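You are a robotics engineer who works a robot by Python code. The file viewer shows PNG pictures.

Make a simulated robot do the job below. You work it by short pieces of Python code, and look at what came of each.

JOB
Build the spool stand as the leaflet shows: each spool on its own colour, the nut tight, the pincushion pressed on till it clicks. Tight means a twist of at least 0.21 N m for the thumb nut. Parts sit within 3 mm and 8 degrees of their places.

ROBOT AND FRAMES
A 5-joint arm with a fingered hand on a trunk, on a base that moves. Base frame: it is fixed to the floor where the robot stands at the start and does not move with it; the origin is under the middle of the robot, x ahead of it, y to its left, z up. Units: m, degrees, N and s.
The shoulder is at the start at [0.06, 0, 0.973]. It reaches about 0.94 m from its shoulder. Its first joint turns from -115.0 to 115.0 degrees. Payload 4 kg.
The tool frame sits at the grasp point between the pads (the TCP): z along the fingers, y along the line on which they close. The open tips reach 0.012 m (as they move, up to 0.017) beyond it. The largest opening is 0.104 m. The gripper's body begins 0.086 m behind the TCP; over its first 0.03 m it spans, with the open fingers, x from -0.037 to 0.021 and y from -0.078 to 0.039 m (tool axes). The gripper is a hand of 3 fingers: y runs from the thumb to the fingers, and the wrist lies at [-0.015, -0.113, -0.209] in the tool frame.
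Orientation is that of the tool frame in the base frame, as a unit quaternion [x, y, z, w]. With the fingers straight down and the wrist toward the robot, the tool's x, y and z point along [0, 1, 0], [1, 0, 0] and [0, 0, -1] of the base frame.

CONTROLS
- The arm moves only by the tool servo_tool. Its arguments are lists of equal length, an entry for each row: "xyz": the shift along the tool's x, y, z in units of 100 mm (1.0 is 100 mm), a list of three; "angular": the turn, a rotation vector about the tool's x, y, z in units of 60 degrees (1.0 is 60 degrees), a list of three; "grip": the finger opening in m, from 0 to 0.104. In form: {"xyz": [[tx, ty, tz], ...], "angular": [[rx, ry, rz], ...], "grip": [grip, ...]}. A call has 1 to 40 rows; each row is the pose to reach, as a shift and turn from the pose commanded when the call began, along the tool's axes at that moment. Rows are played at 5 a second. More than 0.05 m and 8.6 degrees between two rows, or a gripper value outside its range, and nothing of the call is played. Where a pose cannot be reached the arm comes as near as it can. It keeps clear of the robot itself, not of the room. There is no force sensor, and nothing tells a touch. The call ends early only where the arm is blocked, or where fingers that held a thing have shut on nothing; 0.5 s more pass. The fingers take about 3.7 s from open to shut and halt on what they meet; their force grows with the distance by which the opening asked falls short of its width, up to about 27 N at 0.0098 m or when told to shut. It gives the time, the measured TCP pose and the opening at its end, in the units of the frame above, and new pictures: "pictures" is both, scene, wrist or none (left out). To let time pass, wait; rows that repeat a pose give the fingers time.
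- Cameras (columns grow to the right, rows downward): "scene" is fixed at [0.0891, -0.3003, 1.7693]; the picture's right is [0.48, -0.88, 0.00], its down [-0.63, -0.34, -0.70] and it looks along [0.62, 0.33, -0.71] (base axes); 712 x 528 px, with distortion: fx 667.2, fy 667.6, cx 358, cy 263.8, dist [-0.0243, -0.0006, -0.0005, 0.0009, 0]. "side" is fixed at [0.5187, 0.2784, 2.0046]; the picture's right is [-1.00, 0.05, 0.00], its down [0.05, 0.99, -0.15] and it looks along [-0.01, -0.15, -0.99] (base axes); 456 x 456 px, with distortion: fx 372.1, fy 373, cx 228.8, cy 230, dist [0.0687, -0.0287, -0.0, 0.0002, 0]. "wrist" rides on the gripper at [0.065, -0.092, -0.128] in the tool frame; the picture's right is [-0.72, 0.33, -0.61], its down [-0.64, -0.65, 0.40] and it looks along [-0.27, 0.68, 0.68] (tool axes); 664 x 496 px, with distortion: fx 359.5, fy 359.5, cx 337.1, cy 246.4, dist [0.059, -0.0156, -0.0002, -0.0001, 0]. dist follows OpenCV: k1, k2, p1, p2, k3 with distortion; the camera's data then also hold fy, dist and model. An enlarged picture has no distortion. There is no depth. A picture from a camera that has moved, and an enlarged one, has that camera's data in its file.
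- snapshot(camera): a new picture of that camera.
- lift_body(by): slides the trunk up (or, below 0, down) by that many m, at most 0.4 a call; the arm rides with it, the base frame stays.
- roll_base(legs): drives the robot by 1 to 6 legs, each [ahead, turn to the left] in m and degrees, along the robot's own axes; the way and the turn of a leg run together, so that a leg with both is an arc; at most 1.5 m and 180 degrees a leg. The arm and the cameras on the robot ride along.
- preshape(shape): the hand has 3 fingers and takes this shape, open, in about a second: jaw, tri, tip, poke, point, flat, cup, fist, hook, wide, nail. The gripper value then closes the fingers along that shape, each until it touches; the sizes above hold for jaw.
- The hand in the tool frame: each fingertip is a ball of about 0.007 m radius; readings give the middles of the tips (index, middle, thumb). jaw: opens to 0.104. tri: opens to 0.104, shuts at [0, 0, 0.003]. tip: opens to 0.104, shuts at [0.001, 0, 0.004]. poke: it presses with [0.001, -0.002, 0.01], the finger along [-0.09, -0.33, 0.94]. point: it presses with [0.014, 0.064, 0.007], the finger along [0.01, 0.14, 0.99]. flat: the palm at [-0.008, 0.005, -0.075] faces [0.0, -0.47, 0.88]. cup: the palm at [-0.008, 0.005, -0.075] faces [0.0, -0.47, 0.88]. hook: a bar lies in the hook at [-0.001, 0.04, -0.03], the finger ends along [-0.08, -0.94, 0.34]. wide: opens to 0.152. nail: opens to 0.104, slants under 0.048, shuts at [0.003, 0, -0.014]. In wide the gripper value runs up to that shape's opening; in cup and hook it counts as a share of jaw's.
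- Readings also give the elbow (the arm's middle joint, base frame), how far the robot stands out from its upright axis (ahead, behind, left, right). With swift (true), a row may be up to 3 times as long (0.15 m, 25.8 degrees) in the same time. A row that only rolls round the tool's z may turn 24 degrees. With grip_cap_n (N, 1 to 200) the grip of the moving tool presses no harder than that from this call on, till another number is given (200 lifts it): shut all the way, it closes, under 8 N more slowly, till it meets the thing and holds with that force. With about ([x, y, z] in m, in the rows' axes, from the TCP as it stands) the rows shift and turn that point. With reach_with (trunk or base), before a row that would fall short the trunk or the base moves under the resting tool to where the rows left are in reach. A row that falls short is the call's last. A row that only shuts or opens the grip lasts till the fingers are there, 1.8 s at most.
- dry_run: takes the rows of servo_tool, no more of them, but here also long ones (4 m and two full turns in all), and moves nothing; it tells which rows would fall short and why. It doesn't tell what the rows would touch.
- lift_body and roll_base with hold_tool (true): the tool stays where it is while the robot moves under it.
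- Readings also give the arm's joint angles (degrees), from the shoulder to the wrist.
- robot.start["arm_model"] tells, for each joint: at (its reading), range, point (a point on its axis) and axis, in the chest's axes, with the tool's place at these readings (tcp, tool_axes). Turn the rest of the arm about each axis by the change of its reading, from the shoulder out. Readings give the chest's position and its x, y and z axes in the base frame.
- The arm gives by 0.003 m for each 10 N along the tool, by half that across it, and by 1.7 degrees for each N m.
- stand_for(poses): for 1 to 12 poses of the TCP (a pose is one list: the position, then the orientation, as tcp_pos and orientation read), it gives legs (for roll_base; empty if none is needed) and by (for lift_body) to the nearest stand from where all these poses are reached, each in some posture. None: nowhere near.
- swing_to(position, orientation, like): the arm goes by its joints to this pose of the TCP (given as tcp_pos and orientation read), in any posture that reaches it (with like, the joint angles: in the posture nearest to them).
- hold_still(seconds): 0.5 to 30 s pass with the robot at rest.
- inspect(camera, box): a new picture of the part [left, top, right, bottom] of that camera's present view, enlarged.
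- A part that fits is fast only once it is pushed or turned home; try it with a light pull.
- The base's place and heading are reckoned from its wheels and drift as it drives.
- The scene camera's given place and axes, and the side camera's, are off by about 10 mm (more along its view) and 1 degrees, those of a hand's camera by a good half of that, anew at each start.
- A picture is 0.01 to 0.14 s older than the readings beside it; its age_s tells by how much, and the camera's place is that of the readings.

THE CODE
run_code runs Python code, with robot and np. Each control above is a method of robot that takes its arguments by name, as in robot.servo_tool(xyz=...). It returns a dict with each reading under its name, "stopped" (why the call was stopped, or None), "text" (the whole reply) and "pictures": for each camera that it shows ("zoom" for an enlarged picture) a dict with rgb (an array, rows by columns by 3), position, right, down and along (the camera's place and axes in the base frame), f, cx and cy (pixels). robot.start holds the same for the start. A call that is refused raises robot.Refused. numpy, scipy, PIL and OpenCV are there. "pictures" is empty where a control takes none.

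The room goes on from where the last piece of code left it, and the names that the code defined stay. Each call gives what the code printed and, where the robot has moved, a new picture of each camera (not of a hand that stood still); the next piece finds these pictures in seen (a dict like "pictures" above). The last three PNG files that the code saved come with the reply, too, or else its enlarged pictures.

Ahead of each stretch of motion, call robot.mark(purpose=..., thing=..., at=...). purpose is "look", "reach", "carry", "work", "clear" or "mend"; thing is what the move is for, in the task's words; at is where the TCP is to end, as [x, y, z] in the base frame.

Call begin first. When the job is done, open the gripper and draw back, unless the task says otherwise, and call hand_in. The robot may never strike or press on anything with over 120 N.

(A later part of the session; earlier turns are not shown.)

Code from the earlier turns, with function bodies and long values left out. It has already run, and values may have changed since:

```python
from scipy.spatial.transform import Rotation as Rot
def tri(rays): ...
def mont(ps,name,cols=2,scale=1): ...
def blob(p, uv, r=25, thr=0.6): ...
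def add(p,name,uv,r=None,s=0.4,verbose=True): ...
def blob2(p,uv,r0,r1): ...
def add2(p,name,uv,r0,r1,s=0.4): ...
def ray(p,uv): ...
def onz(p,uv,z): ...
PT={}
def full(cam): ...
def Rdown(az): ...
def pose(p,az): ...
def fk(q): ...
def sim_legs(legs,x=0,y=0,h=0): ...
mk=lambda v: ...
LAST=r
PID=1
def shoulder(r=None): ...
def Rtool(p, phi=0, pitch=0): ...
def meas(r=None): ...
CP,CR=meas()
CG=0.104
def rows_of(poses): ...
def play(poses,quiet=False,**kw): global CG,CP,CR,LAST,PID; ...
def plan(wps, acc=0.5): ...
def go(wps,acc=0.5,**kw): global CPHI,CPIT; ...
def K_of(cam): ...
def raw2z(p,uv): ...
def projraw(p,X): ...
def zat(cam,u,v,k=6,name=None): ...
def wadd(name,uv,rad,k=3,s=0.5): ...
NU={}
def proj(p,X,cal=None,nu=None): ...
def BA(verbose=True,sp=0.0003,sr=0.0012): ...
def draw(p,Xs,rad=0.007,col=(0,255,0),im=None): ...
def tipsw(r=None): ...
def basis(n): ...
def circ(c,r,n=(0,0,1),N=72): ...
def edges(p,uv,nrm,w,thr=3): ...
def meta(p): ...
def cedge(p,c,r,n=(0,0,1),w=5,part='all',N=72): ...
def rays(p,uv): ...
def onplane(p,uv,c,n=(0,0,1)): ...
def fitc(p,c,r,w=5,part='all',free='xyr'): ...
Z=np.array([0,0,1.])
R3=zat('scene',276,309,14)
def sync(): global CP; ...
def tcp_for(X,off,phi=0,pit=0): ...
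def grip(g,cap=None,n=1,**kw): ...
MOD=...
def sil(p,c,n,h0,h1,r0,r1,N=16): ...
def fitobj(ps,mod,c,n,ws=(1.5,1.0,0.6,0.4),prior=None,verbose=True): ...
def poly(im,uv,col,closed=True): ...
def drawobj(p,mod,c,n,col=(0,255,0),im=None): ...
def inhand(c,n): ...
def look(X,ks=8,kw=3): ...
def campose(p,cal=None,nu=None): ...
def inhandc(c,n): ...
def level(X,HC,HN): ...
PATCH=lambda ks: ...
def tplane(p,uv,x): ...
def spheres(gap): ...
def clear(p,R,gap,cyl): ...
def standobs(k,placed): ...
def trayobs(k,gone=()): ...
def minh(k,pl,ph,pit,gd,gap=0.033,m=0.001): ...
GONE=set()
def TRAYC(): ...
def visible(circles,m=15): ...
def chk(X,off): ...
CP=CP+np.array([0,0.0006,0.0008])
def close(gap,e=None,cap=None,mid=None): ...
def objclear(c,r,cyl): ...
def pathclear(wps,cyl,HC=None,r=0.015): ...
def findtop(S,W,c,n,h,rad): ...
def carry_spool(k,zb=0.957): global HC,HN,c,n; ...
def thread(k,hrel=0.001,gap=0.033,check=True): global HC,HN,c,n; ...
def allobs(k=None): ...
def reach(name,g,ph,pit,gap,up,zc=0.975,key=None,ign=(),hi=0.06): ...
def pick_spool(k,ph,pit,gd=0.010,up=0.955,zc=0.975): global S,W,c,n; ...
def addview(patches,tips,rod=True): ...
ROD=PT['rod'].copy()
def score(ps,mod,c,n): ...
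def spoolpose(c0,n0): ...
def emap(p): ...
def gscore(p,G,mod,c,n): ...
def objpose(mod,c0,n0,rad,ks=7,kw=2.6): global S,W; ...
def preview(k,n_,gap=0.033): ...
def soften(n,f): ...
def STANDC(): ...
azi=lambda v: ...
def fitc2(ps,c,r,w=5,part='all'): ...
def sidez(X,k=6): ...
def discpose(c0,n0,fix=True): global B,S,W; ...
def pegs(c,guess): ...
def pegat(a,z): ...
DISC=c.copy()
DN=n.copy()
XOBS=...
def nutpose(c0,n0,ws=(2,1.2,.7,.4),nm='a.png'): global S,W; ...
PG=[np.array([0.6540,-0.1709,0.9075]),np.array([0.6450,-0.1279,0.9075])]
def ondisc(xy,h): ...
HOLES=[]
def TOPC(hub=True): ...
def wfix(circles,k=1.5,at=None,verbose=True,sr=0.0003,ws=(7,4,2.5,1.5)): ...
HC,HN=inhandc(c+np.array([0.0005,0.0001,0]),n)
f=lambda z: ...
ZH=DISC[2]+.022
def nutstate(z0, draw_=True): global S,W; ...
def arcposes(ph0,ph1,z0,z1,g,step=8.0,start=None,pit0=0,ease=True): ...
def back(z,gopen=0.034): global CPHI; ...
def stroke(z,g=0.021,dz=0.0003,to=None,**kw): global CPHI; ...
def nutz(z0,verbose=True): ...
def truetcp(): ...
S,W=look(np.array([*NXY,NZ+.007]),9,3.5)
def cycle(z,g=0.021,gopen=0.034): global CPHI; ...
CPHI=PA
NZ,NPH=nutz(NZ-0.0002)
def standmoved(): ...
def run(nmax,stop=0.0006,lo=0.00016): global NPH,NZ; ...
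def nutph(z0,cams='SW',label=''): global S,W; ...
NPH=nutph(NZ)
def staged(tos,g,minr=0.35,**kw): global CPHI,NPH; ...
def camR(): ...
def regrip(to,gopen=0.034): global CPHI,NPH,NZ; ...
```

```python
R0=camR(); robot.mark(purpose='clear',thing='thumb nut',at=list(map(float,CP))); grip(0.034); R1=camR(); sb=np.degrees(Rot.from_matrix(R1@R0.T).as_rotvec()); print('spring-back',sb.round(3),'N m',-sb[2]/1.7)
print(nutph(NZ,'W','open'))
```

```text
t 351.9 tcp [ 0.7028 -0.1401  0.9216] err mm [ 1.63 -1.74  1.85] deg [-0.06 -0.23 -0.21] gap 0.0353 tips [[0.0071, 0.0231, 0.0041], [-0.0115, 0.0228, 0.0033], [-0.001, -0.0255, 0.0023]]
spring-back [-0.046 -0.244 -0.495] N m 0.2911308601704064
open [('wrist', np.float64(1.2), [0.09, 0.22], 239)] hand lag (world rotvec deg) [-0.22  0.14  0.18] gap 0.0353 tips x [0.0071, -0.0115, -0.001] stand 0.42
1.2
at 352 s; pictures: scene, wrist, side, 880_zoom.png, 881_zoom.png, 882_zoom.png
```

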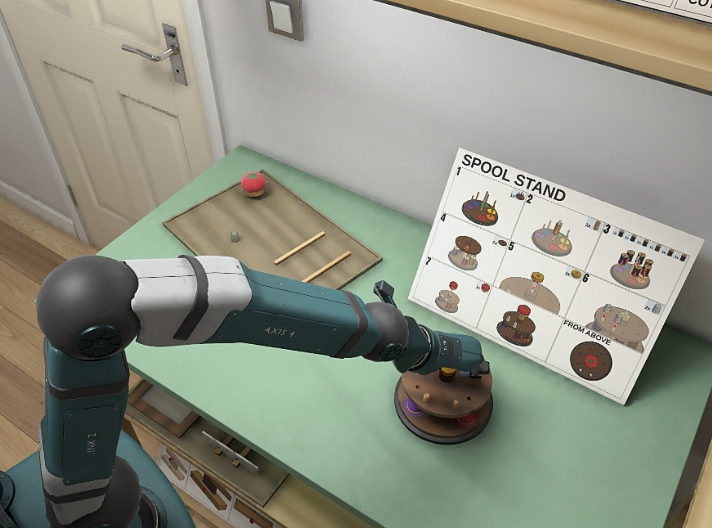

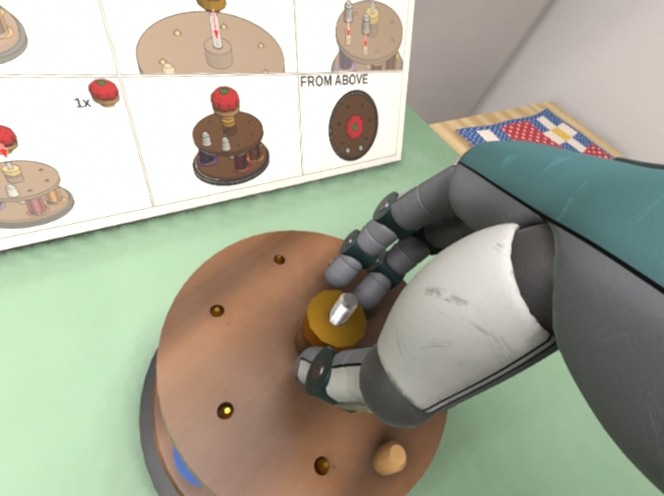

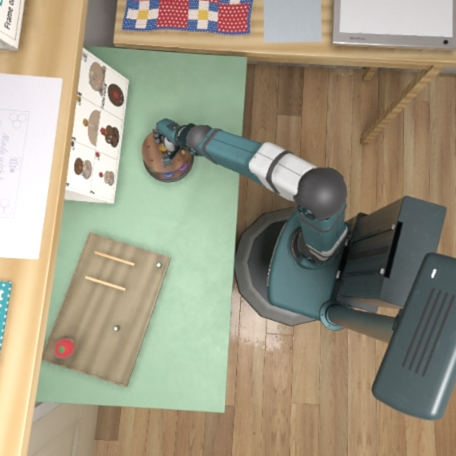

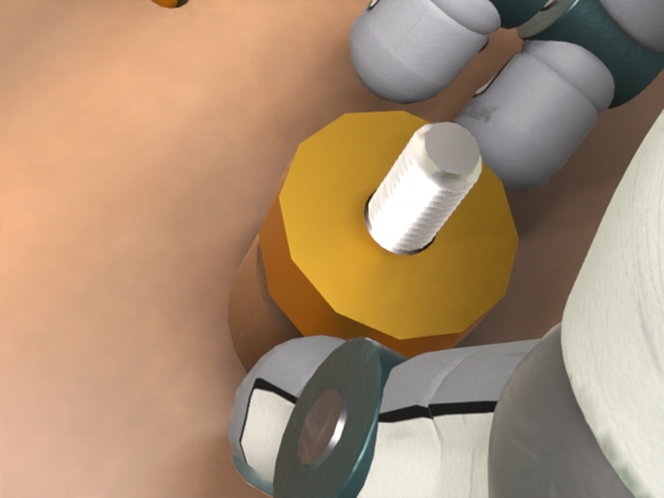

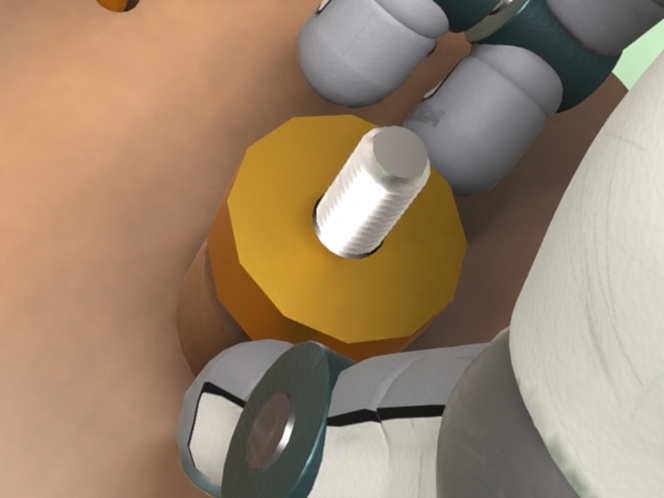

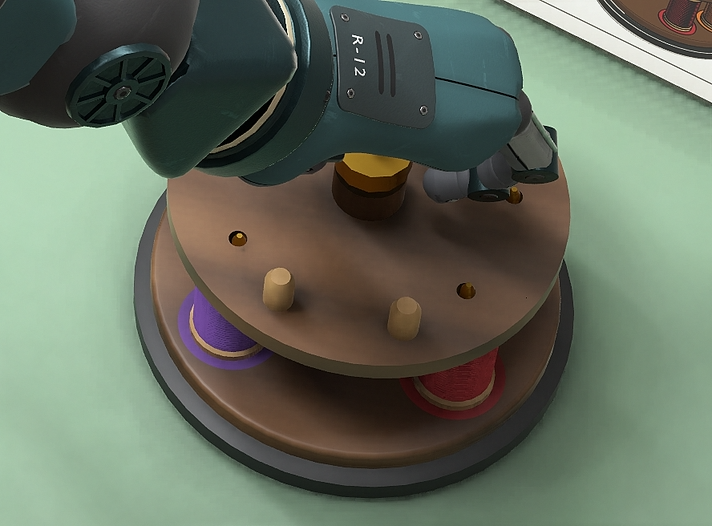

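```python
robot.mark(purpose='work',thing='thumb nut',at=list(map(float,CP)))
play(arcposes(CPHI,16,NZ+.0093,NZ+.0093,0.034,step=8.3,start=CP),quiet=True); CPHI=16
NZ,_=nutz(NZ); NPH=nutph(NZ,'S','open')
r_=staged([2,-12],0.0125,minr=0.0)
R0=camR(); robot.mark(purpose='clear',thing='thumb nut',at=list(map(float,CP+Z*0.04))); grip(0.034); R1=camR(); sb=np.degrees(Rot.from_matrix(R1@R0.T).as_rotvec()); print('spring-back',sb.round(3),'N m',-sb[2]/1.7)
NZ,_=nutz(NZ); NPH=nutph(NZ,'SW','open'); print(standmoved())
```

```text
nut above hub -0.159 mm phase 1.22 inl 232
open [('scene', np.float64(1.2), [0.05, -0.1], 296)] hand lag (world rotvec deg) [-0.19 -0.27  0.08] gap 0.0327 tips x [0.0055, -0.0111, -0.0005] stand 0.41
phi 2 [('scene', np.float64(0.5), [-0.06, -0.14], 259), ('wrist', np.float64(0.5), [0.01, 0.17], 183)] hand lag (world rotvec deg) [ 0.09 -0.17  0.11] gap 0.0177 tips x [0.0058, -0.0117, 0.0005] stand 0.47
    hand 15.3 nut 0.7 [[0.0058, 0.0135, 0.004], [-0.0117, 0.0146, 0.0037], [0.0005, -0.0181, 0.0032]]
phi -12 [('scene', np.float64(0.3), [-0.09, -0.15], 244), ('wrist', np.float64(0.6), [0.11, 0.17], 161)] hand lag (world rotvec deg) [-0.29 -0.04  0.48] gap 0.0175 tips x [0.0058, -0.0107, -0.0025] stand 0.52
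    hand 15.2 nut 0.2 [[0.0058, 0.0135, 0.004], [-0.0107, 0.0168, 0.004], [-0.0025, -0.0177, 0.0029]]
t 358.6 tcp [ 0.7024 -0.1385  0.9191] err mm [ 0.77 -0.59 -0.53] deg [-0.03  0.04 -0.03] gap 0.0363 tips [[0.0061, 0.0252, 0.0047], [-0.0119, 0.025, 0.0035], [0.0003, -0.025, 0.0035]]
spring-back [ 0.097  0.012 -0.446] N m 0.2622016989216712
nut above hub -0.215 mm phase 0.92 inl 217
open [('scene', np.float64(0.9), [0.04, -0.12], 292), ('wrist', np.float64(1.1), [0.1, 0.18], 257)] hand lag (world rotvec deg) [-0.   -0.05  0.02] gap 0.0363 tips x [0.0061, -0.0119, 0.0003] stand 0.45
[[-0.46  0.04]
 [-0.17  0.13]
 [-0.69 -0.47]
 [-0.62 -0.06]]
at 359 s; pictures: scene, wrist, side, a.png
```

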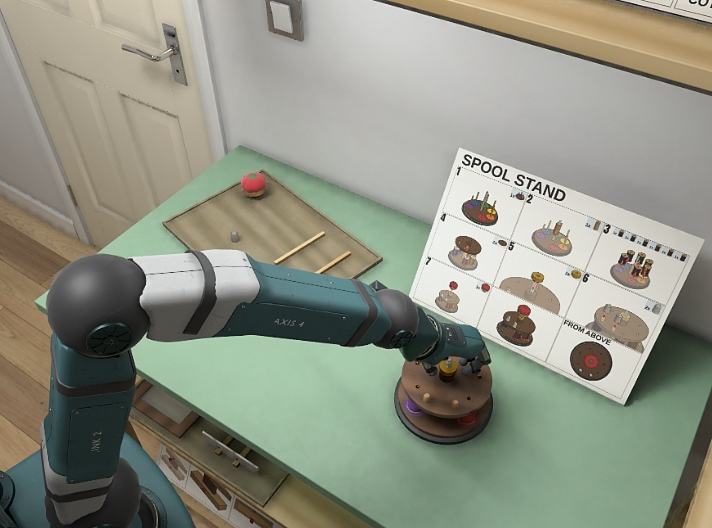

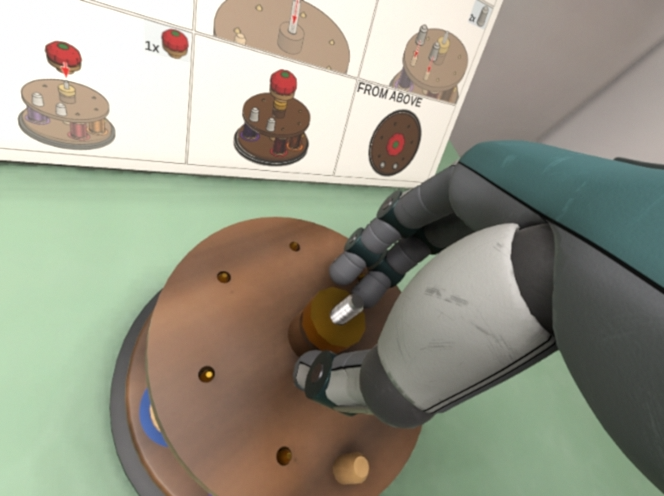

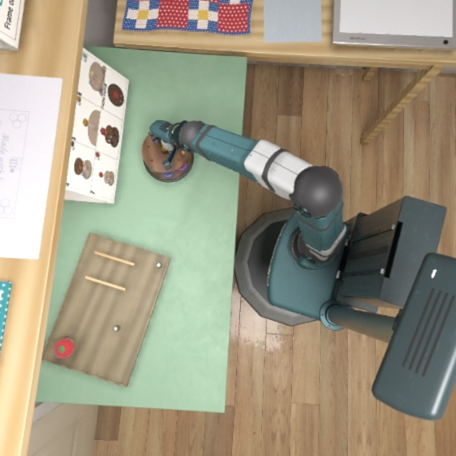

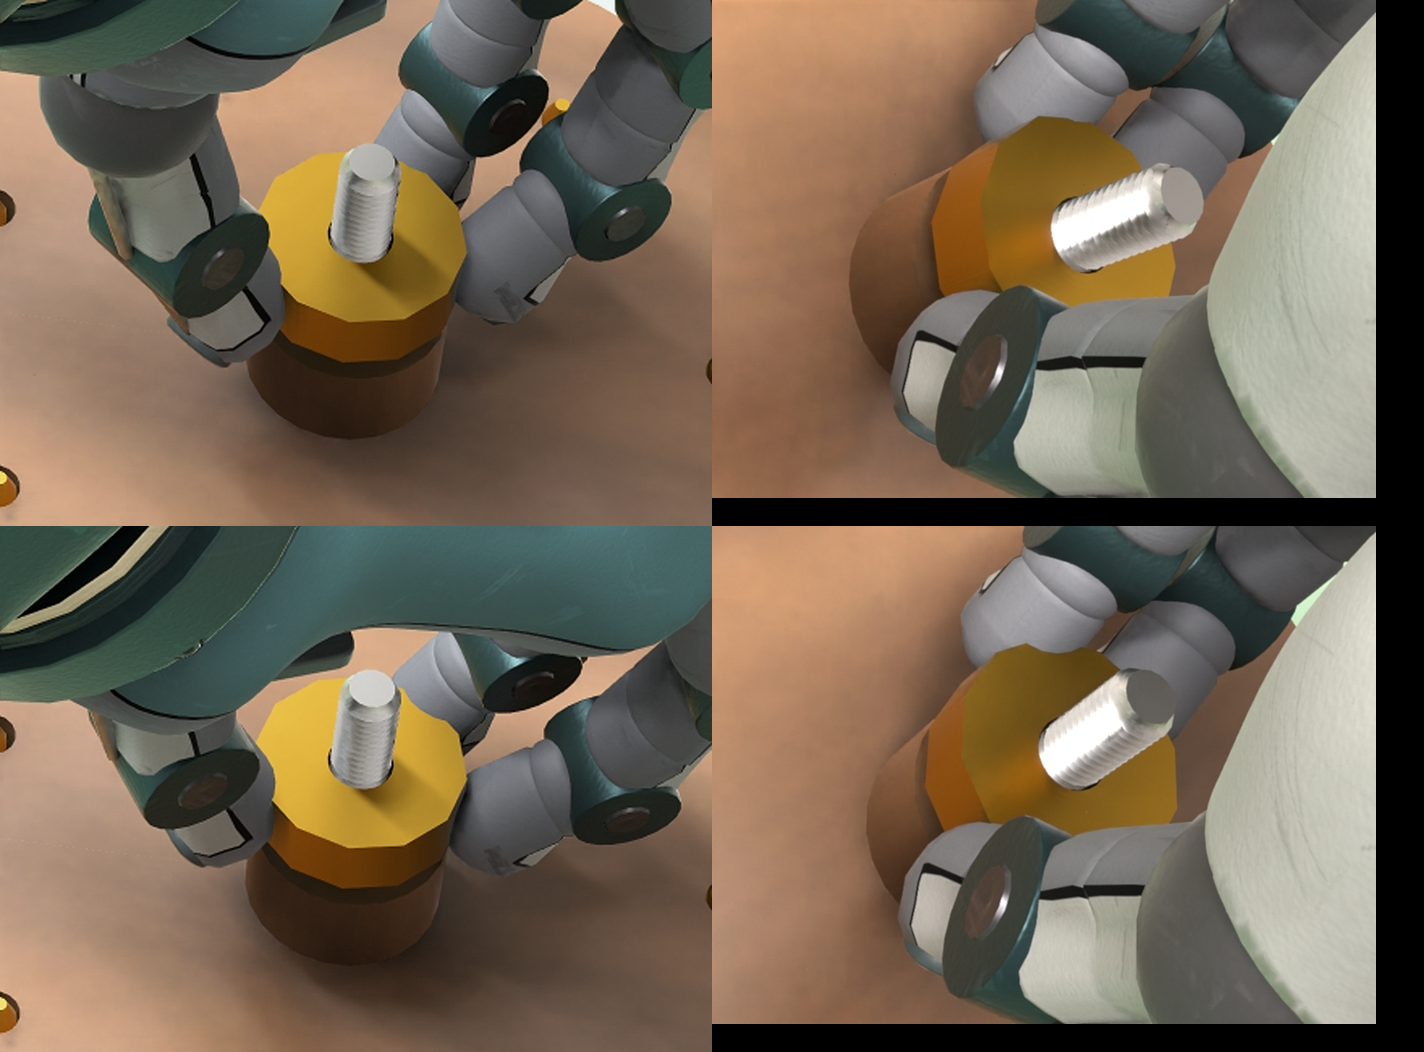

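```python
ROD0=ROD.copy()
XOBS['nut2']=(*ROD[:2],ZH+.014,.014)
TO=np.array([-0.0013,0.0012,0.004])
for i in(0,1):
    ob={k:v for k,v in allobs().items() if k!='peg%d'%i}; ob['other']=(*PG[1-i][:2],PG[i][2]+.008,.009)
    print(i,[(ph,round(clear(p,Rtool(p,ph),0.024,{k:v for k,v in ob.items() if k!='disc2'})[0]*1000,1)) for ph in(-12,-8,-4,0,4) for p in [tcp_for(PG[i]-Z*.001,TO,ph)]])
MOD['thimble']=dict(c=[(.022,.005,'all'),(0,.009,'near')],s=[(.004,.017,.0084,.0076)],h=.022)
TH=PT['th1'].copy(); X=TH-Z*0.0095; g=tcp_for(X,TO,-3,0)-np.array([0.0008,0.0,0.0])
reach('thimble',g+Z*0.002,-3,0,0.028,0.955,0.972,key='th1',ign=['nut2','hub2'],hi=0.05)
wfix([(TH,.005)],k=2.5); tp=truetcp(); e=meas()[1].T@(X-tp)-TO; print('true-cmd',(tp-CP)*1000,'off',e*1000)
S,W=look(TH-Z*.01,12,4); mont([drawobj(S,'thimble',TH-Z*.022,Z),drawobj(W,'thimble',TH-Z*.022,Z),drawobj(R3,'thimble',TH-Z*.022,Z)],'a.png')
```

```text
0 [(-12, np.float64(4.7)), (-8, np.float64(5.7)), (-4, np.float64(5.8)), (0, np.float64(5.7)), (4, np.float64(5.8))]
1 [(-12, np.float64(-7.1)), (-8, np.float64(-5.4)), (-4, np.float64(-3.0)), (0, np.float64(-0.2)), (4, np.float64(0.7))]
rows 14 hand (np.float64(0.01321775222725776), 'rod') obj (1, None)
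t 361.9 tcp [0.7343 0.2101 0.8446] err mm [ 0.68 -0.62  0.22] deg [-0.23  0.09  0.03] gap 0.0297 tips [[0.0063, 0.0214, 0.0043], [-0.0109, 0.0202, 0.0044], [0.0, -0.0213, 0.003]]
wfix [ 0.92 -0.79  0.13] [ 0.  0. -0.] inl 27 27
true-cmd [ 1.7212 -0.2403  1.0938] off [ 0.0945 -0.9521  3.0996]
at 362 s; pictures: scene, wrist, side, a.png
```

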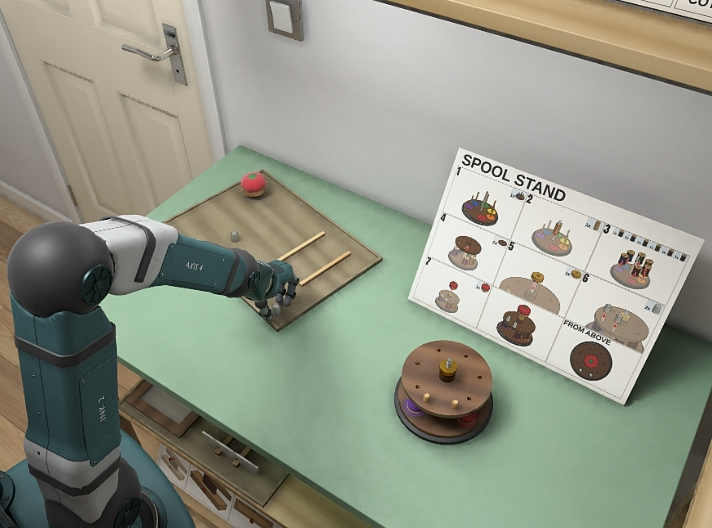

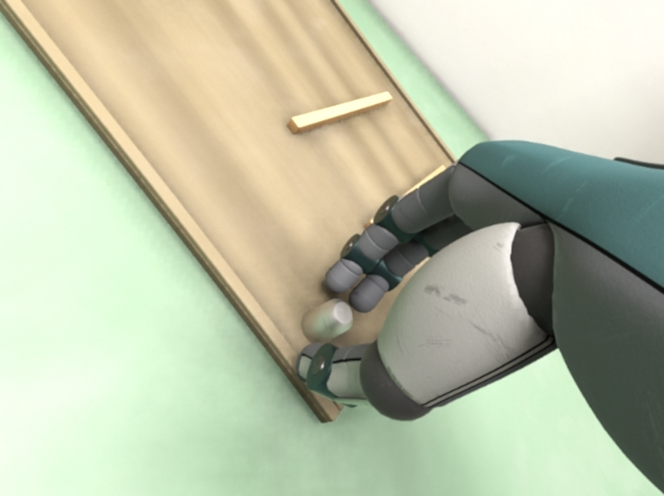

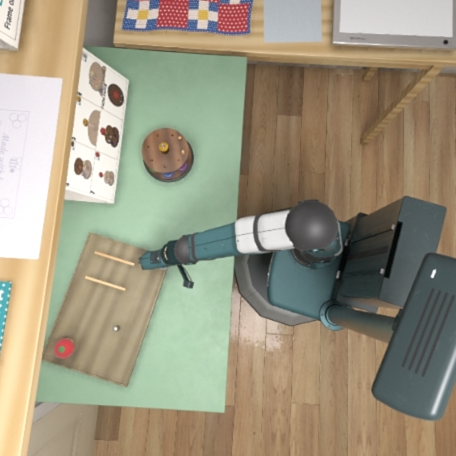

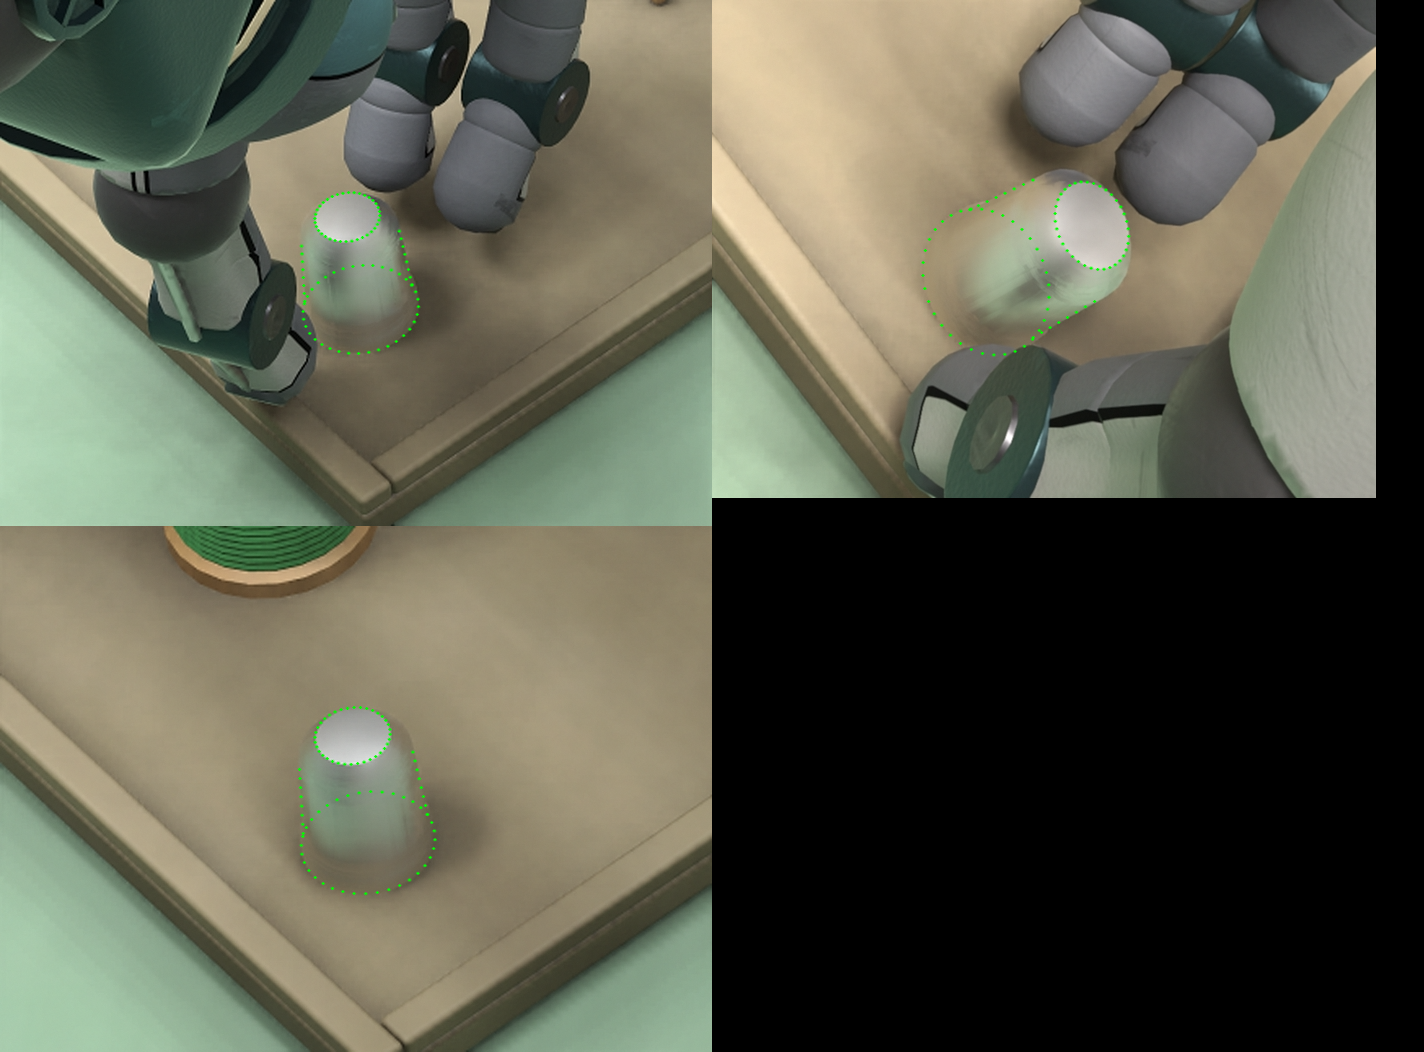

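```python
SREF=zat('scene',444,392,4.5); BREF=zat('side',168,155,6)
cd,nd=fitobj([SREF,BREF],'disc',DISC,DN); print((cd-DISC)*1000)
dz=-0.0001; DISC=np.array([cd[0],cd[1],DISC[2]+dz]); DN=nd
HOLES=[fitc(SREF,ondisc(h,.008),.0033,3,free='xy')[0][:3] for h in HOLES]
PG=[fitc(SREF,ondisc(p_,.022),.0035,3,free='xy')[0][:3] for p_ in PG]; print(PG)
Sr=zat('scene',448,362,12); v=fitc(Sr,ROD0,.0028,4,free='xy'); print('rod',(v[0][:3]-ROD0)*1000,v[1:]); ROD=v[0][:3]
def settle_close(e,g1,g2,g,cap=14):
    p=CP+CR@(e*[0.7,0.7,1.0]); return play([(CP+(p-CP)*0.6,CR,g1),(p,CR,g2),(p,CR,g),(p,CR,g)],grip_cap_n=cap)
settle_close(e,0.024,0.019,0.0105,cap=10)
def thpose(c0,n0,nm='a.png',rng=0.003):
    global S,W
    S,W=look(c0+n0*.011,12,4); GS,GW=emap(S),emap(W); MOD['tt']=dict(c=[(.022,.00501+0,'all')])
    def sc(p,G,X):
        P=circ(X,.005,n0,36); uv=proj(p,P); tg=np.roll(uv,-1,0)-np.roll(uv,1,0); tg/=np.linalg.norm(tg,axis=1)[:,None]; o,R=campose(p); m=int(rng*p['f']/((X-o)@R[:,2]))
        d=np.arange(-m,m+1); I=np.clip(np.round(uv[:,1]).astype(int)[None,None]+d[:,None,None],0,G[0].shape[0]-1); J=np.clip(np.round(uv[:,0]).astype(int)[None,None]+d[None,:,None],0,G[0].shape[1]-1)
        gx,gy=G[0][I,J],G[1][I,J]; gn=np.linalg.norm(gx*tg[:,1:2]-gy*tg[:,0:1],axis=-1); gt=np.linalg.norm(gx*tg[:,0:1]+gy*tg[:,1:2],axis=-1)
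        s=np.clip(gn-2*gt,0,8).sum(-1); i,j=np.unravel_index(s.argmax(),s.shape); return ray(p,proj(p,X)+[d[j],d[i]])
    top,e=tri([sc(S,GS,c0+n0*.022),sc(W,GW,c0+n0*.022)]); print('top',e)
    c,n=fitobj([S,W],'thimble',top-n0*.022,n0,ws=(1.2,.9,.6,.4))
    mont([drawobj(S,'thimble',c,n),drawobj(W,'thimble',c,n)],nm); return c,n
NU[PID]=np.zeros(6); c,n=thpose(TH-Z*.022,Z); print(inhandc(c,n))
```

```text
disc bottom [ 0.7012 -0.1386  0.8855] tilt deg [ 0.19 -0.12] inl [(34, 40), (5, 13), (70, 70), (33, 33), (33, 34), (4, 15), (2, 6), (55, 72), (22, 27), (35, 35)]
[-0.1058 -0.1997 -0.0183]
[array([ 0.6537, -0.1708,  0.9075]), array([ 0.6448, -0.1277,  0.9076])]
rod [-0.0879 -0.1509  0.    ] (44, 0.096)
t 363.4 tcp [0.7347 0.2098 0.8426] err mm [ 1.74 -1.12  1.31] deg [-0.22  0.09 -0.13] gap 0.015 tips [[0.0066, 0.0107, 0.0031], [-0.011, 0.0116, 0.0032], [-0.0001, -0.0117, 0.0022]]
top [0.12, 0.12]
thimble bottom [0.7343 0.2083 0.8264] tilt deg [ 3.09 -2.14] inl [(33, 35), (27, 27), (13, 14), (1, 2), (36, 36), (19, 20), (0, 3), (14, 15)]
(array([-0.0032,  0.0014,  0.0148]), array([ 0.0028,  0.0545, -0.9985]))
at 363 s; pictures: scene, wrist, side, a.png
```

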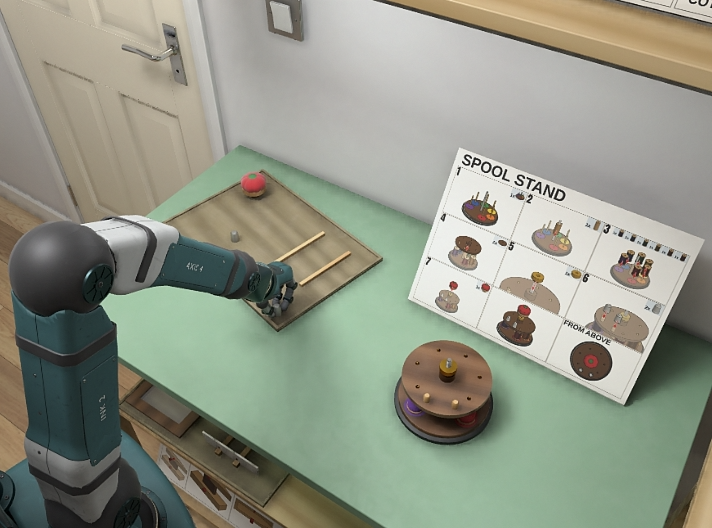

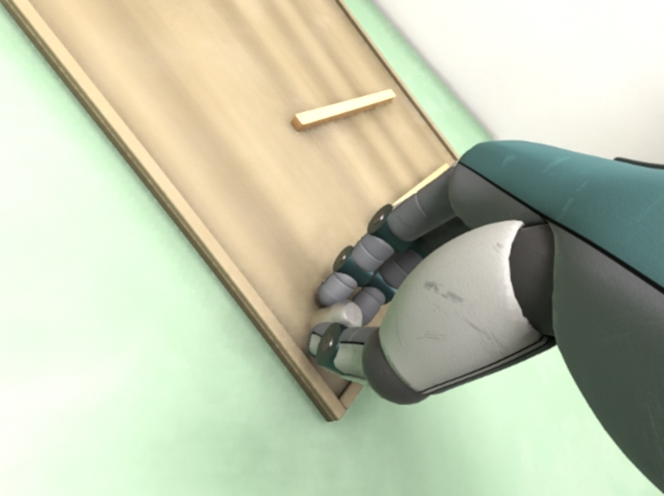

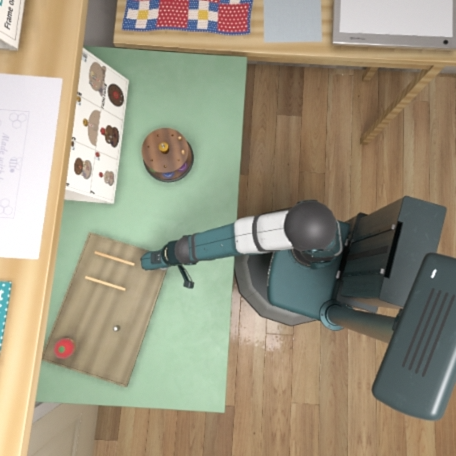

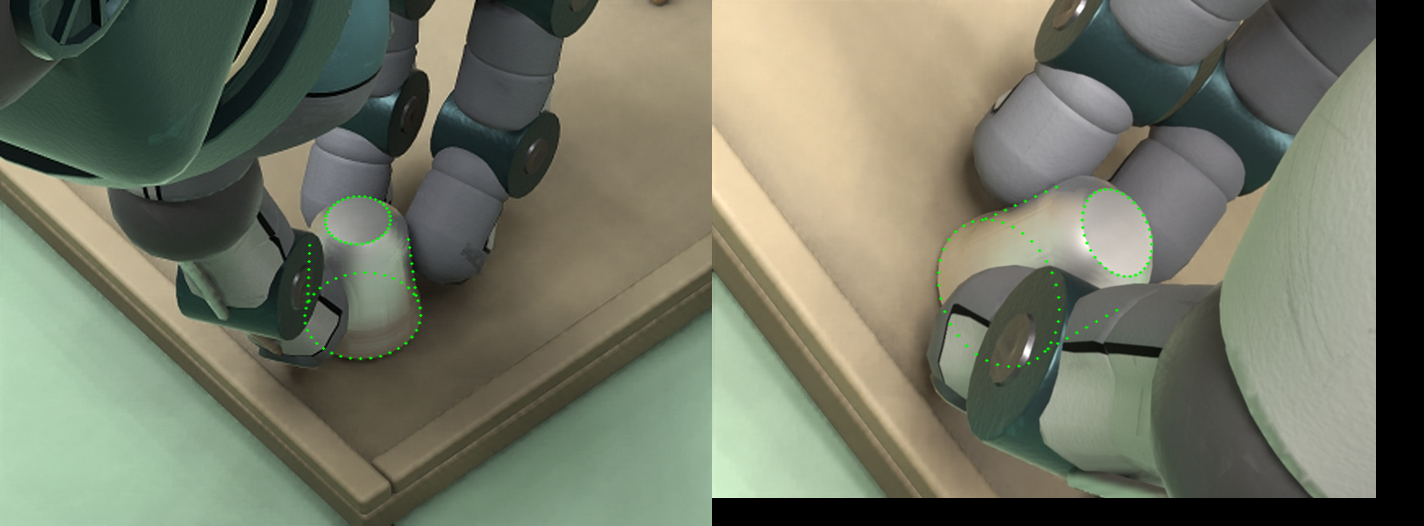

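```python
def pegobs(i): return {k:v for k,v in allobs().items() if k not in('peg%d'%i,'th1','th2')}
def thprev(i):
    HC,HN=inhandc(c,n); ph,pit=level(PG[i],HC,HN); L=[]
    for h in(0.5,2,4,6,8):
        p=tcp_for(PG[i]+Z*(h/1000-.014),HC,ph,pit); d,nm=clear(p,Rtool(p,ph,pit),0.022,pegobs(i)); L.append((h,round(d*1000,1),nm))
    print(i,round(ph,1),round(pit,1),L); return L
def carry_th(key,i):
    global HC,HN,c,n
    HC,HN=inhandc(c,n); X=PG[i]+Z*0.006; ph,pit=level(X,HC,HN); h=tcp_for(X,HC,ph,pit); dz=h[2]-X[2]
    robot.mark(purpose='carry',thing='thimble',at=list(map(float,h-Z*0.02)))
    a=CP+Z*0.06; b=h+Z*0.025; m=(a+b)/2; m[2]=b[2]; m[0]-=0.01
    wps=[dict(p=a,b=0.04,v=0.13),dict(p=m,b=0.1,phi=ph,pit=pit),dict(p=b,b=0.022),dict(p=h,v=0.06)]
    assert pathclear(wps,allobs(key),HC,0.009)>0.003
    go(wps); GONE.add(key)
    wfix(TOPC(False)); c,n=thpose(CP+CR@HC,CR@HN,rng=0.005); print('to peg',(c-PG[i])*1000,inhandc(c,n)); thprev(i)
L=thprev(1); thprev(0)
IP=1 if L[2][1]>0.8 else 0
carry_th('th1',IP)
```

```text
1 -0.2 3.1 [(0.5, np.float64(3.5), 'nut2'), (2, np.float64(4.1), 'nut2'), (4, np.float64(4.5), 'nut2'), (6, np.float64(5.1), 'nut2'), (8, np.float64(5.8), 'nut2')]
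0 -0.2 3.1 [(0.5, np.float64(3.2), 'disc2'), (2, np.float64(4.7), 'disc2'), (4, np.float64(6.7), 'disc2'), (6, np.float64(8.7), 'disc2'), (8, np.float64(10.7), 'disc2')]
rows 12 hand (np.float64(0.011414260080028759), 'nut2') obj (np.float64(0.0061), 'peg1')
t 366.3 tcp [ 0.6457 -0.1247  0.9267] err mm [ 0.47 -0.83 -1.64] deg [ 0.    0.05 -0.25] gap 0.0139 tips [[0.0066, 0.0107, 0.0031], [-0.011, 0.0116, 0.0032], [0.0, -0.0145, 0.0024]]
wfix [-1.41 -0.29 -0.04] [-0.01 -0.03  0.01] inl 231 321
top [0.18, 0.18]
thimble bottom [ 0.644  -0.1269  0.9121] tilt deg [-1.    2.34] inl [(36, 36), (30, 32), (8, 12), (5, 7), (18, 32), (19, 24), (1, 2), (9, 14)]
to peg [-0.8215  0.7198  4.5286] (array([-0.0032,  0.0002,  0.0162]), array([ 0.0226,  0.0147, -0.9996]))
1 -1.7 0.8 [(0.5, np.float64(3.4), 'nut2'), (2, np.float64(3.9), 'nut2'), (4, np.float64(4.3), 'nut2'), (6, np.float64(4.9), 'nut2'), (8, np.float64(5.4), 'nut2')]
at 366 s; pictures: scene, wrist, side, a.png
```

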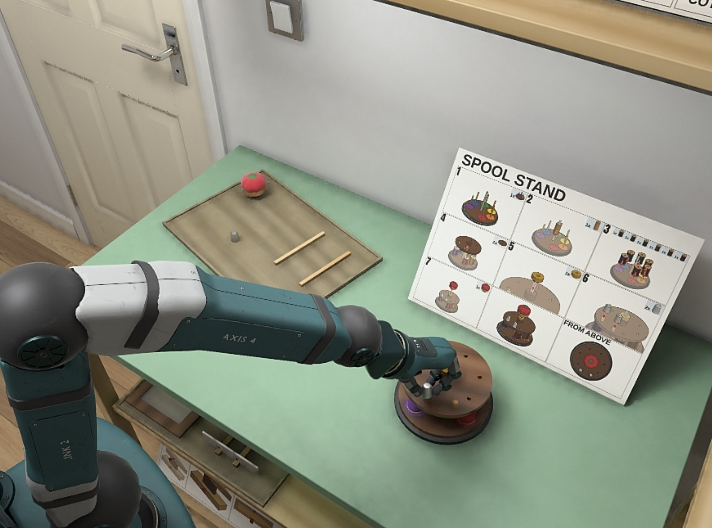

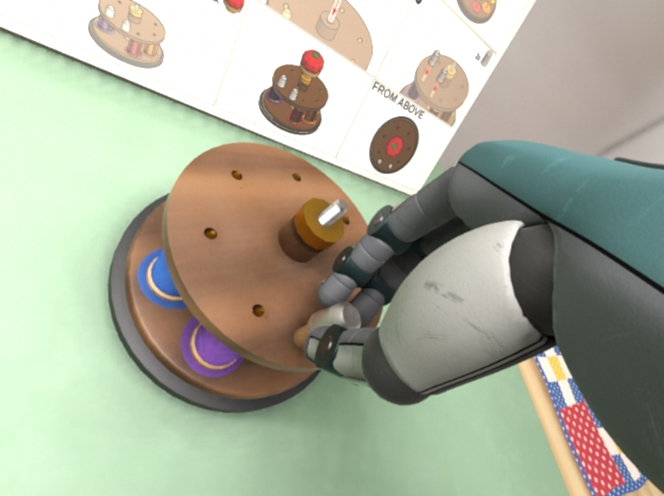

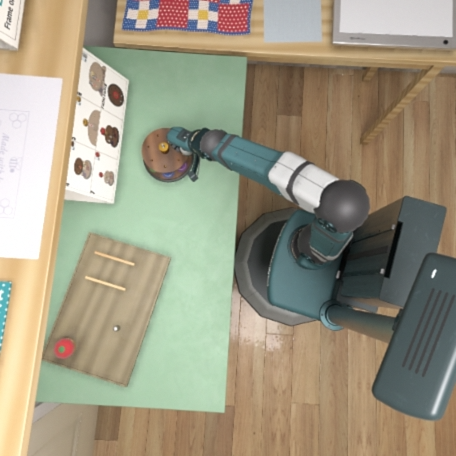

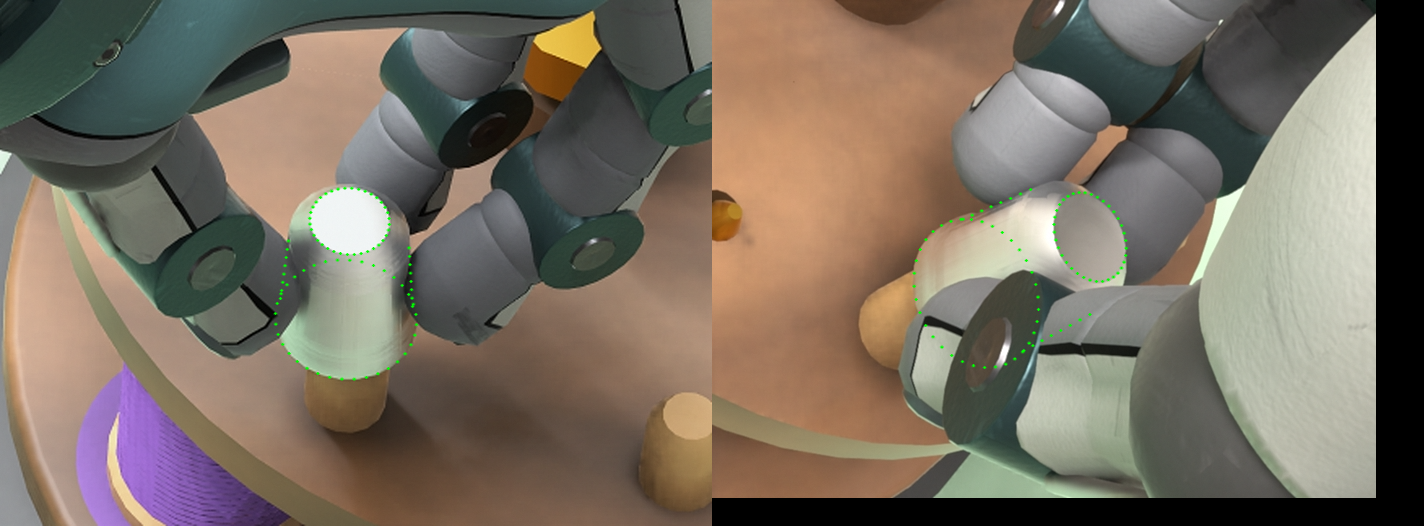

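```python
def set_th(i,hrel=0.0006):
    global HC,HN,c,n
    cc=c.copy(); cc[:2]=PG[i][:2]+(c[:2]-PG[i][:2])*0.8
    HC,HN=inhandc(cc,n); ph,pit=level(PG[i],HC,HN); f=lambda z:tcp_for(PG[i]+Z*z,HC,ph,pit)
    robot.mark(purpose='carry',thing='thimble',at=list(map(float,f(-.014+hrel))))
    go([dict(p=f(0.001),phi=ph,pit=pit,v=0.02),dict(p=f(-.014+hrel),v=0.025)])
    wfix(TOPC(False)); c,n=thpose(CP+CR@HC,CR@HN,'b.png'); print('above disc',(c-PG[i]+Z*.014)*1000)
    assert c[2]-PG[i][2]<-0.010
    robot.mark(purpose='clear',thing='thimble',at=list(map(float,CP+Z*0.04)))
    grip(0.022); GONE.add('peg%d'%i)
    wfix(TOPC(False)); c,n=thpose(PG[i]-Z*.014,Z); print('seated',(c-PG[i]+Z*.014)*1000)
    XOBS['peg%d'%i]=(*c[:2],c[2]+.022,.0082)
set_th(1)
```

```text
t 367.9 tcp [ 0.6468 -0.1266  0.9107] err mm [ 0.56 -1.45  0.19] deg [ 0.18 -0.08 -0.01] gap 0.0127 tips [[0.006, 0.0105, 0.0037], [-0.011, 0.0116, 0.0032], [0.0, -0.0145, 0.0024]]
wfix [-0.96 -0.61  0.14] [-0.02 -0.01  0.03] inl 205 296
top [0.02, 0.02]
thimble bottom [ 0.644  -0.1283  0.895 ] tilt deg [ 0.99 -0.18] inl [(36, 36), (30, 32), (7, 11), (3, 5), (32, 34), (20, 22), (0, 3), (12, 13)]
above disc [-0.8654 -0.6223  1.3509]
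t 369.1 tcp [ 0.6467 -0.1266  0.9107] err mm [ 0.46 -1.45  0.19] deg [ 0.18 -0.08 -0.01] gap 0.0226 tips [[0.0062, 0.018, 0.0044], [-0.0106, 0.0186, 0.0019], [0.001, -0.0175, 0.0027]]
wfix [-1.31 -0.37  0.43] [-0.02 -0.01  0.02] inl 216 294
top [0.11, 0.11]
thimble bottom [ 0.6443 -0.1281  0.8935] tilt deg [-0.37  0.09] inl [(36, 36), (33, 35), (11, 13), (8, 11), (31, 33), (18, 22), (6, 11), (13, 16)]
seated [-0.5755 -0.4133 -0.1464]
at 369 s; pictures: scene, wrist, side, b.png, a.png
```

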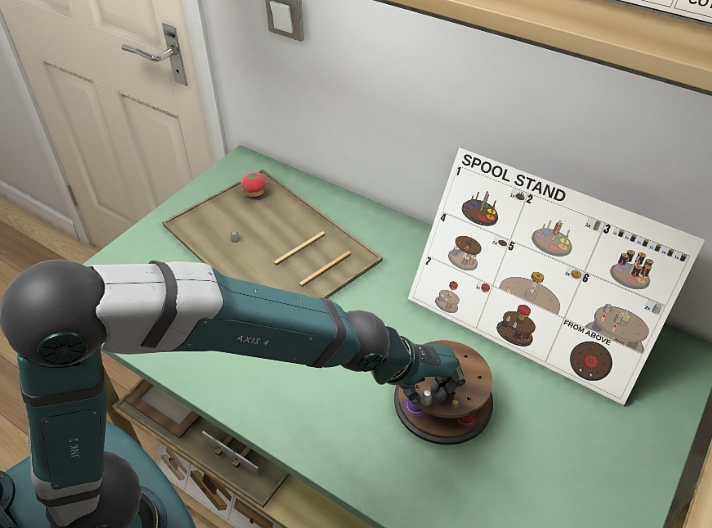

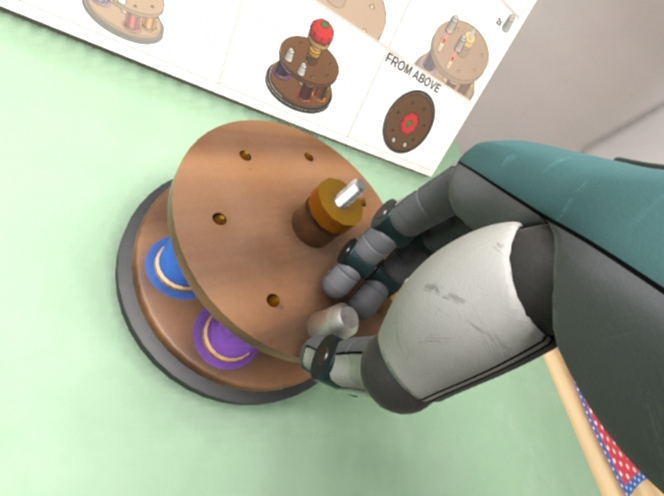

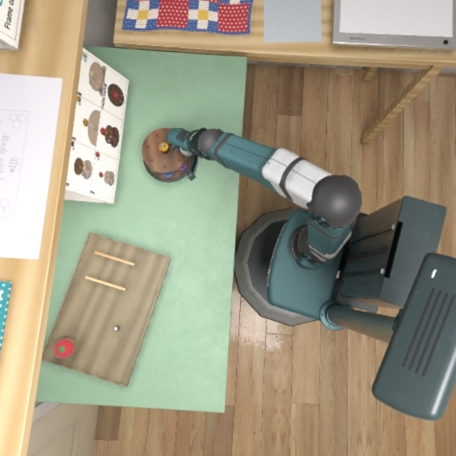

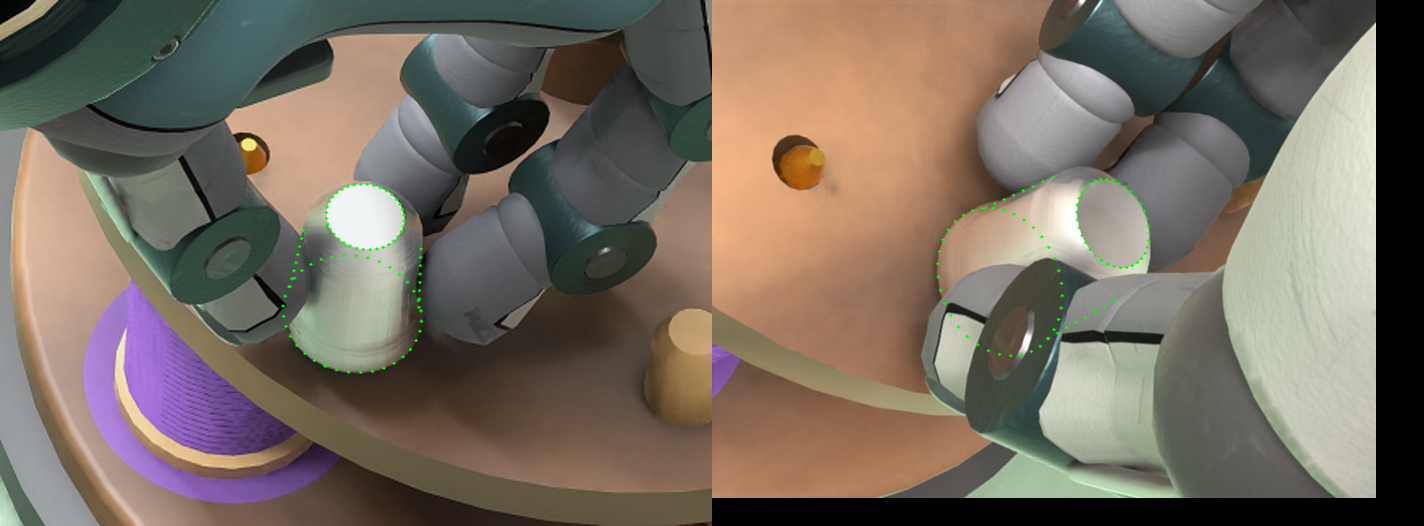

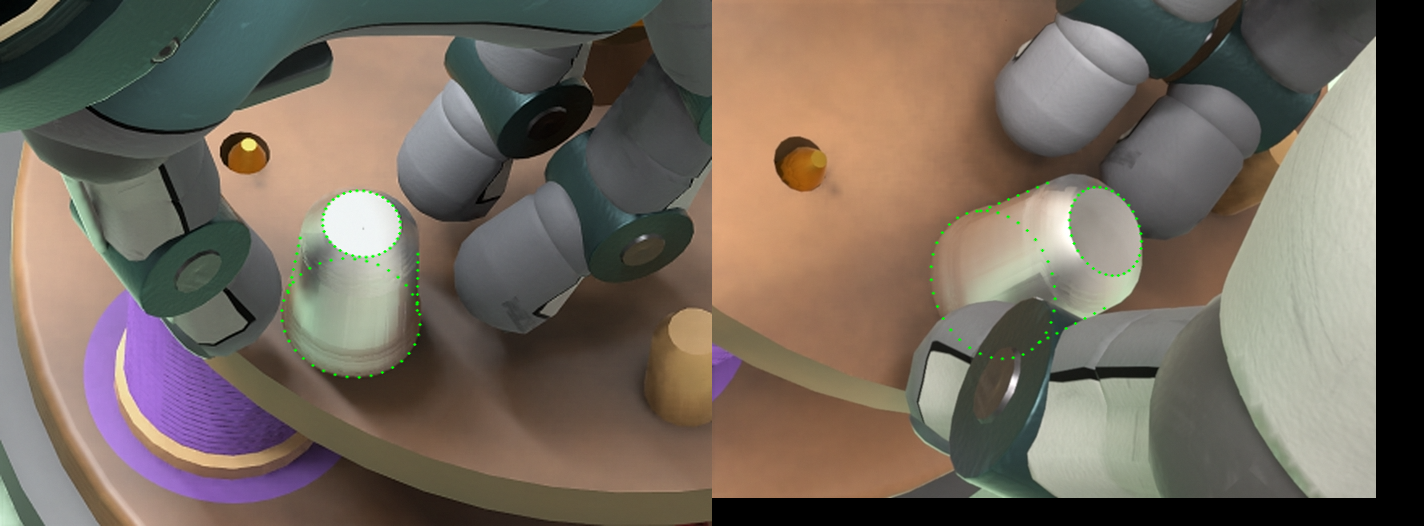

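```python
TH=PT['th2'].copy(); X=TH-Z*0.0095; g=tcp_for(X,TO,0,1)-np.array([0.0010,0.0,0.0003])
reach('thimble',g+Z*0.001,0,1,0.028,0.945,0.965,key='th2',ign=['peg1'],hi=0.05)
wfix([(TH,.005)],k=2.5); tp=truetcp(); e=meas()[1].T@(X-tp)-TO; print('true-cmd',(tp-CP)*1000,'off',e*1000)
W0=zat('wrist',320,325,3); uv=projraw(W0,PT['cush']-Z*.025); WC=zat('wrist',uv[0],uv[1],3.5); SC=zat('scene',254,185,14); BC=sidez(PT['cush']-Z*.02,12)
mont([WC,SC,BC],'c.png')
assert np.linalg.norm(e)<0.004
settle_close(e,0.024,0.019,0.0105,cap=10)
NU[PID]=np.zeros(6); c,n=thpose(TH-Z*.022,Z,'b.png'); print(inhandc(c,n))
if np.degrees(np.hypot(n[0],n[1]))<6 and np.linalg.norm(c-TH+Z*.022)<0.003: carry_th('th2',0)
```

```text
rows 18 hand (np.float64(0.0036401713667398826), 'nut2') obj (1, None)
t 373.1 tcp [0.8624 0.3936 0.8414] err mm [-0.05  0.03 -1.59] deg [ 0.11 -0.06 -0.12] gap 0.0286 tips [[0.0055, 0.0206, 0.004], [-0.0107, 0.02, 0.0028], [-0.0002, -0.0209, 0.0034]]
wfix [ 1.05 -0.21 -0.03] [ 0.  0. -0.] inl 29 30
true-cmd [ 0.0595 -0.0545 -0.6076] off [-0.2527  0.9097  0.106 ]
t 375.5 tcp [0.864  0.3939 0.8426] err mm [ 0.89  0.29 -0.3 ] deg [ 0.11 -0.06 -0.12] gap 0.0127 tips [[0.0058, 0.0131, 0.0031], [-0.0116, 0.0122, 0.0041], [-0.0002, -0.0116, 0.0015]]
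top [0.39, 0.39]
thimble bottom [0.8648 0.3912 0.8266] tilt deg [-1.1 -0.2] inl [(8, 17), (27, 30), (1, 7), (1, 3), (21, 30), (6, 12), (1, 2), (15, 16)]
(array([-0.0028,  0.0006,  0.0163]), array([ 0.0029, -0.0019, -1.    ]))
rows 18 hand (np.float64(0.009983663354604488), 'rod') obj (np.float64(0.006), 'peg0')
t 379.6 tcp [ 0.6565 -0.1696  0.9296] err mm [ 1.28 -1.21 -0.22] deg [ 0.06  0.03 -0.04] gap 0.011 tips [[0.0058, 0.0131, 0.0031], [-0.0116, 0.0122, 0.0041], [0.0005, -0.014, 0.0031]]
wfix [-0.69 -1.65  1.63] [ 0.01 -0.01  0.  ] inl 275 302
top [0.01, 0.01]
thimble bottom [ 0.656  -0.1714  0.9118] tilt deg [-2.54 -0.97] inl [(36, 36), (30, 33), (8, 11), (4, 4), (30, 32), (22, 25), (5, 5), (6, 8)]
to peg [ 2.3489 -0.6214  4.2973] (array([-0.0017,  0.0027,  0.018 ]), array([-0.04  , -0.0223, -0.999 ]))
0 3.1 -1.3 [(0.5, np.float64(6.9), 'disc2'), (2, np.float64(8.4), 'disc2'), (4, np.float64(10.0), 'peg1'), (6, np.float64(10.5), 'peg1'), (8, np.float64(11.1), 'peg1')]
at 380 s; pictures: scene, wrist, side, c.png, b.png, a.png
```

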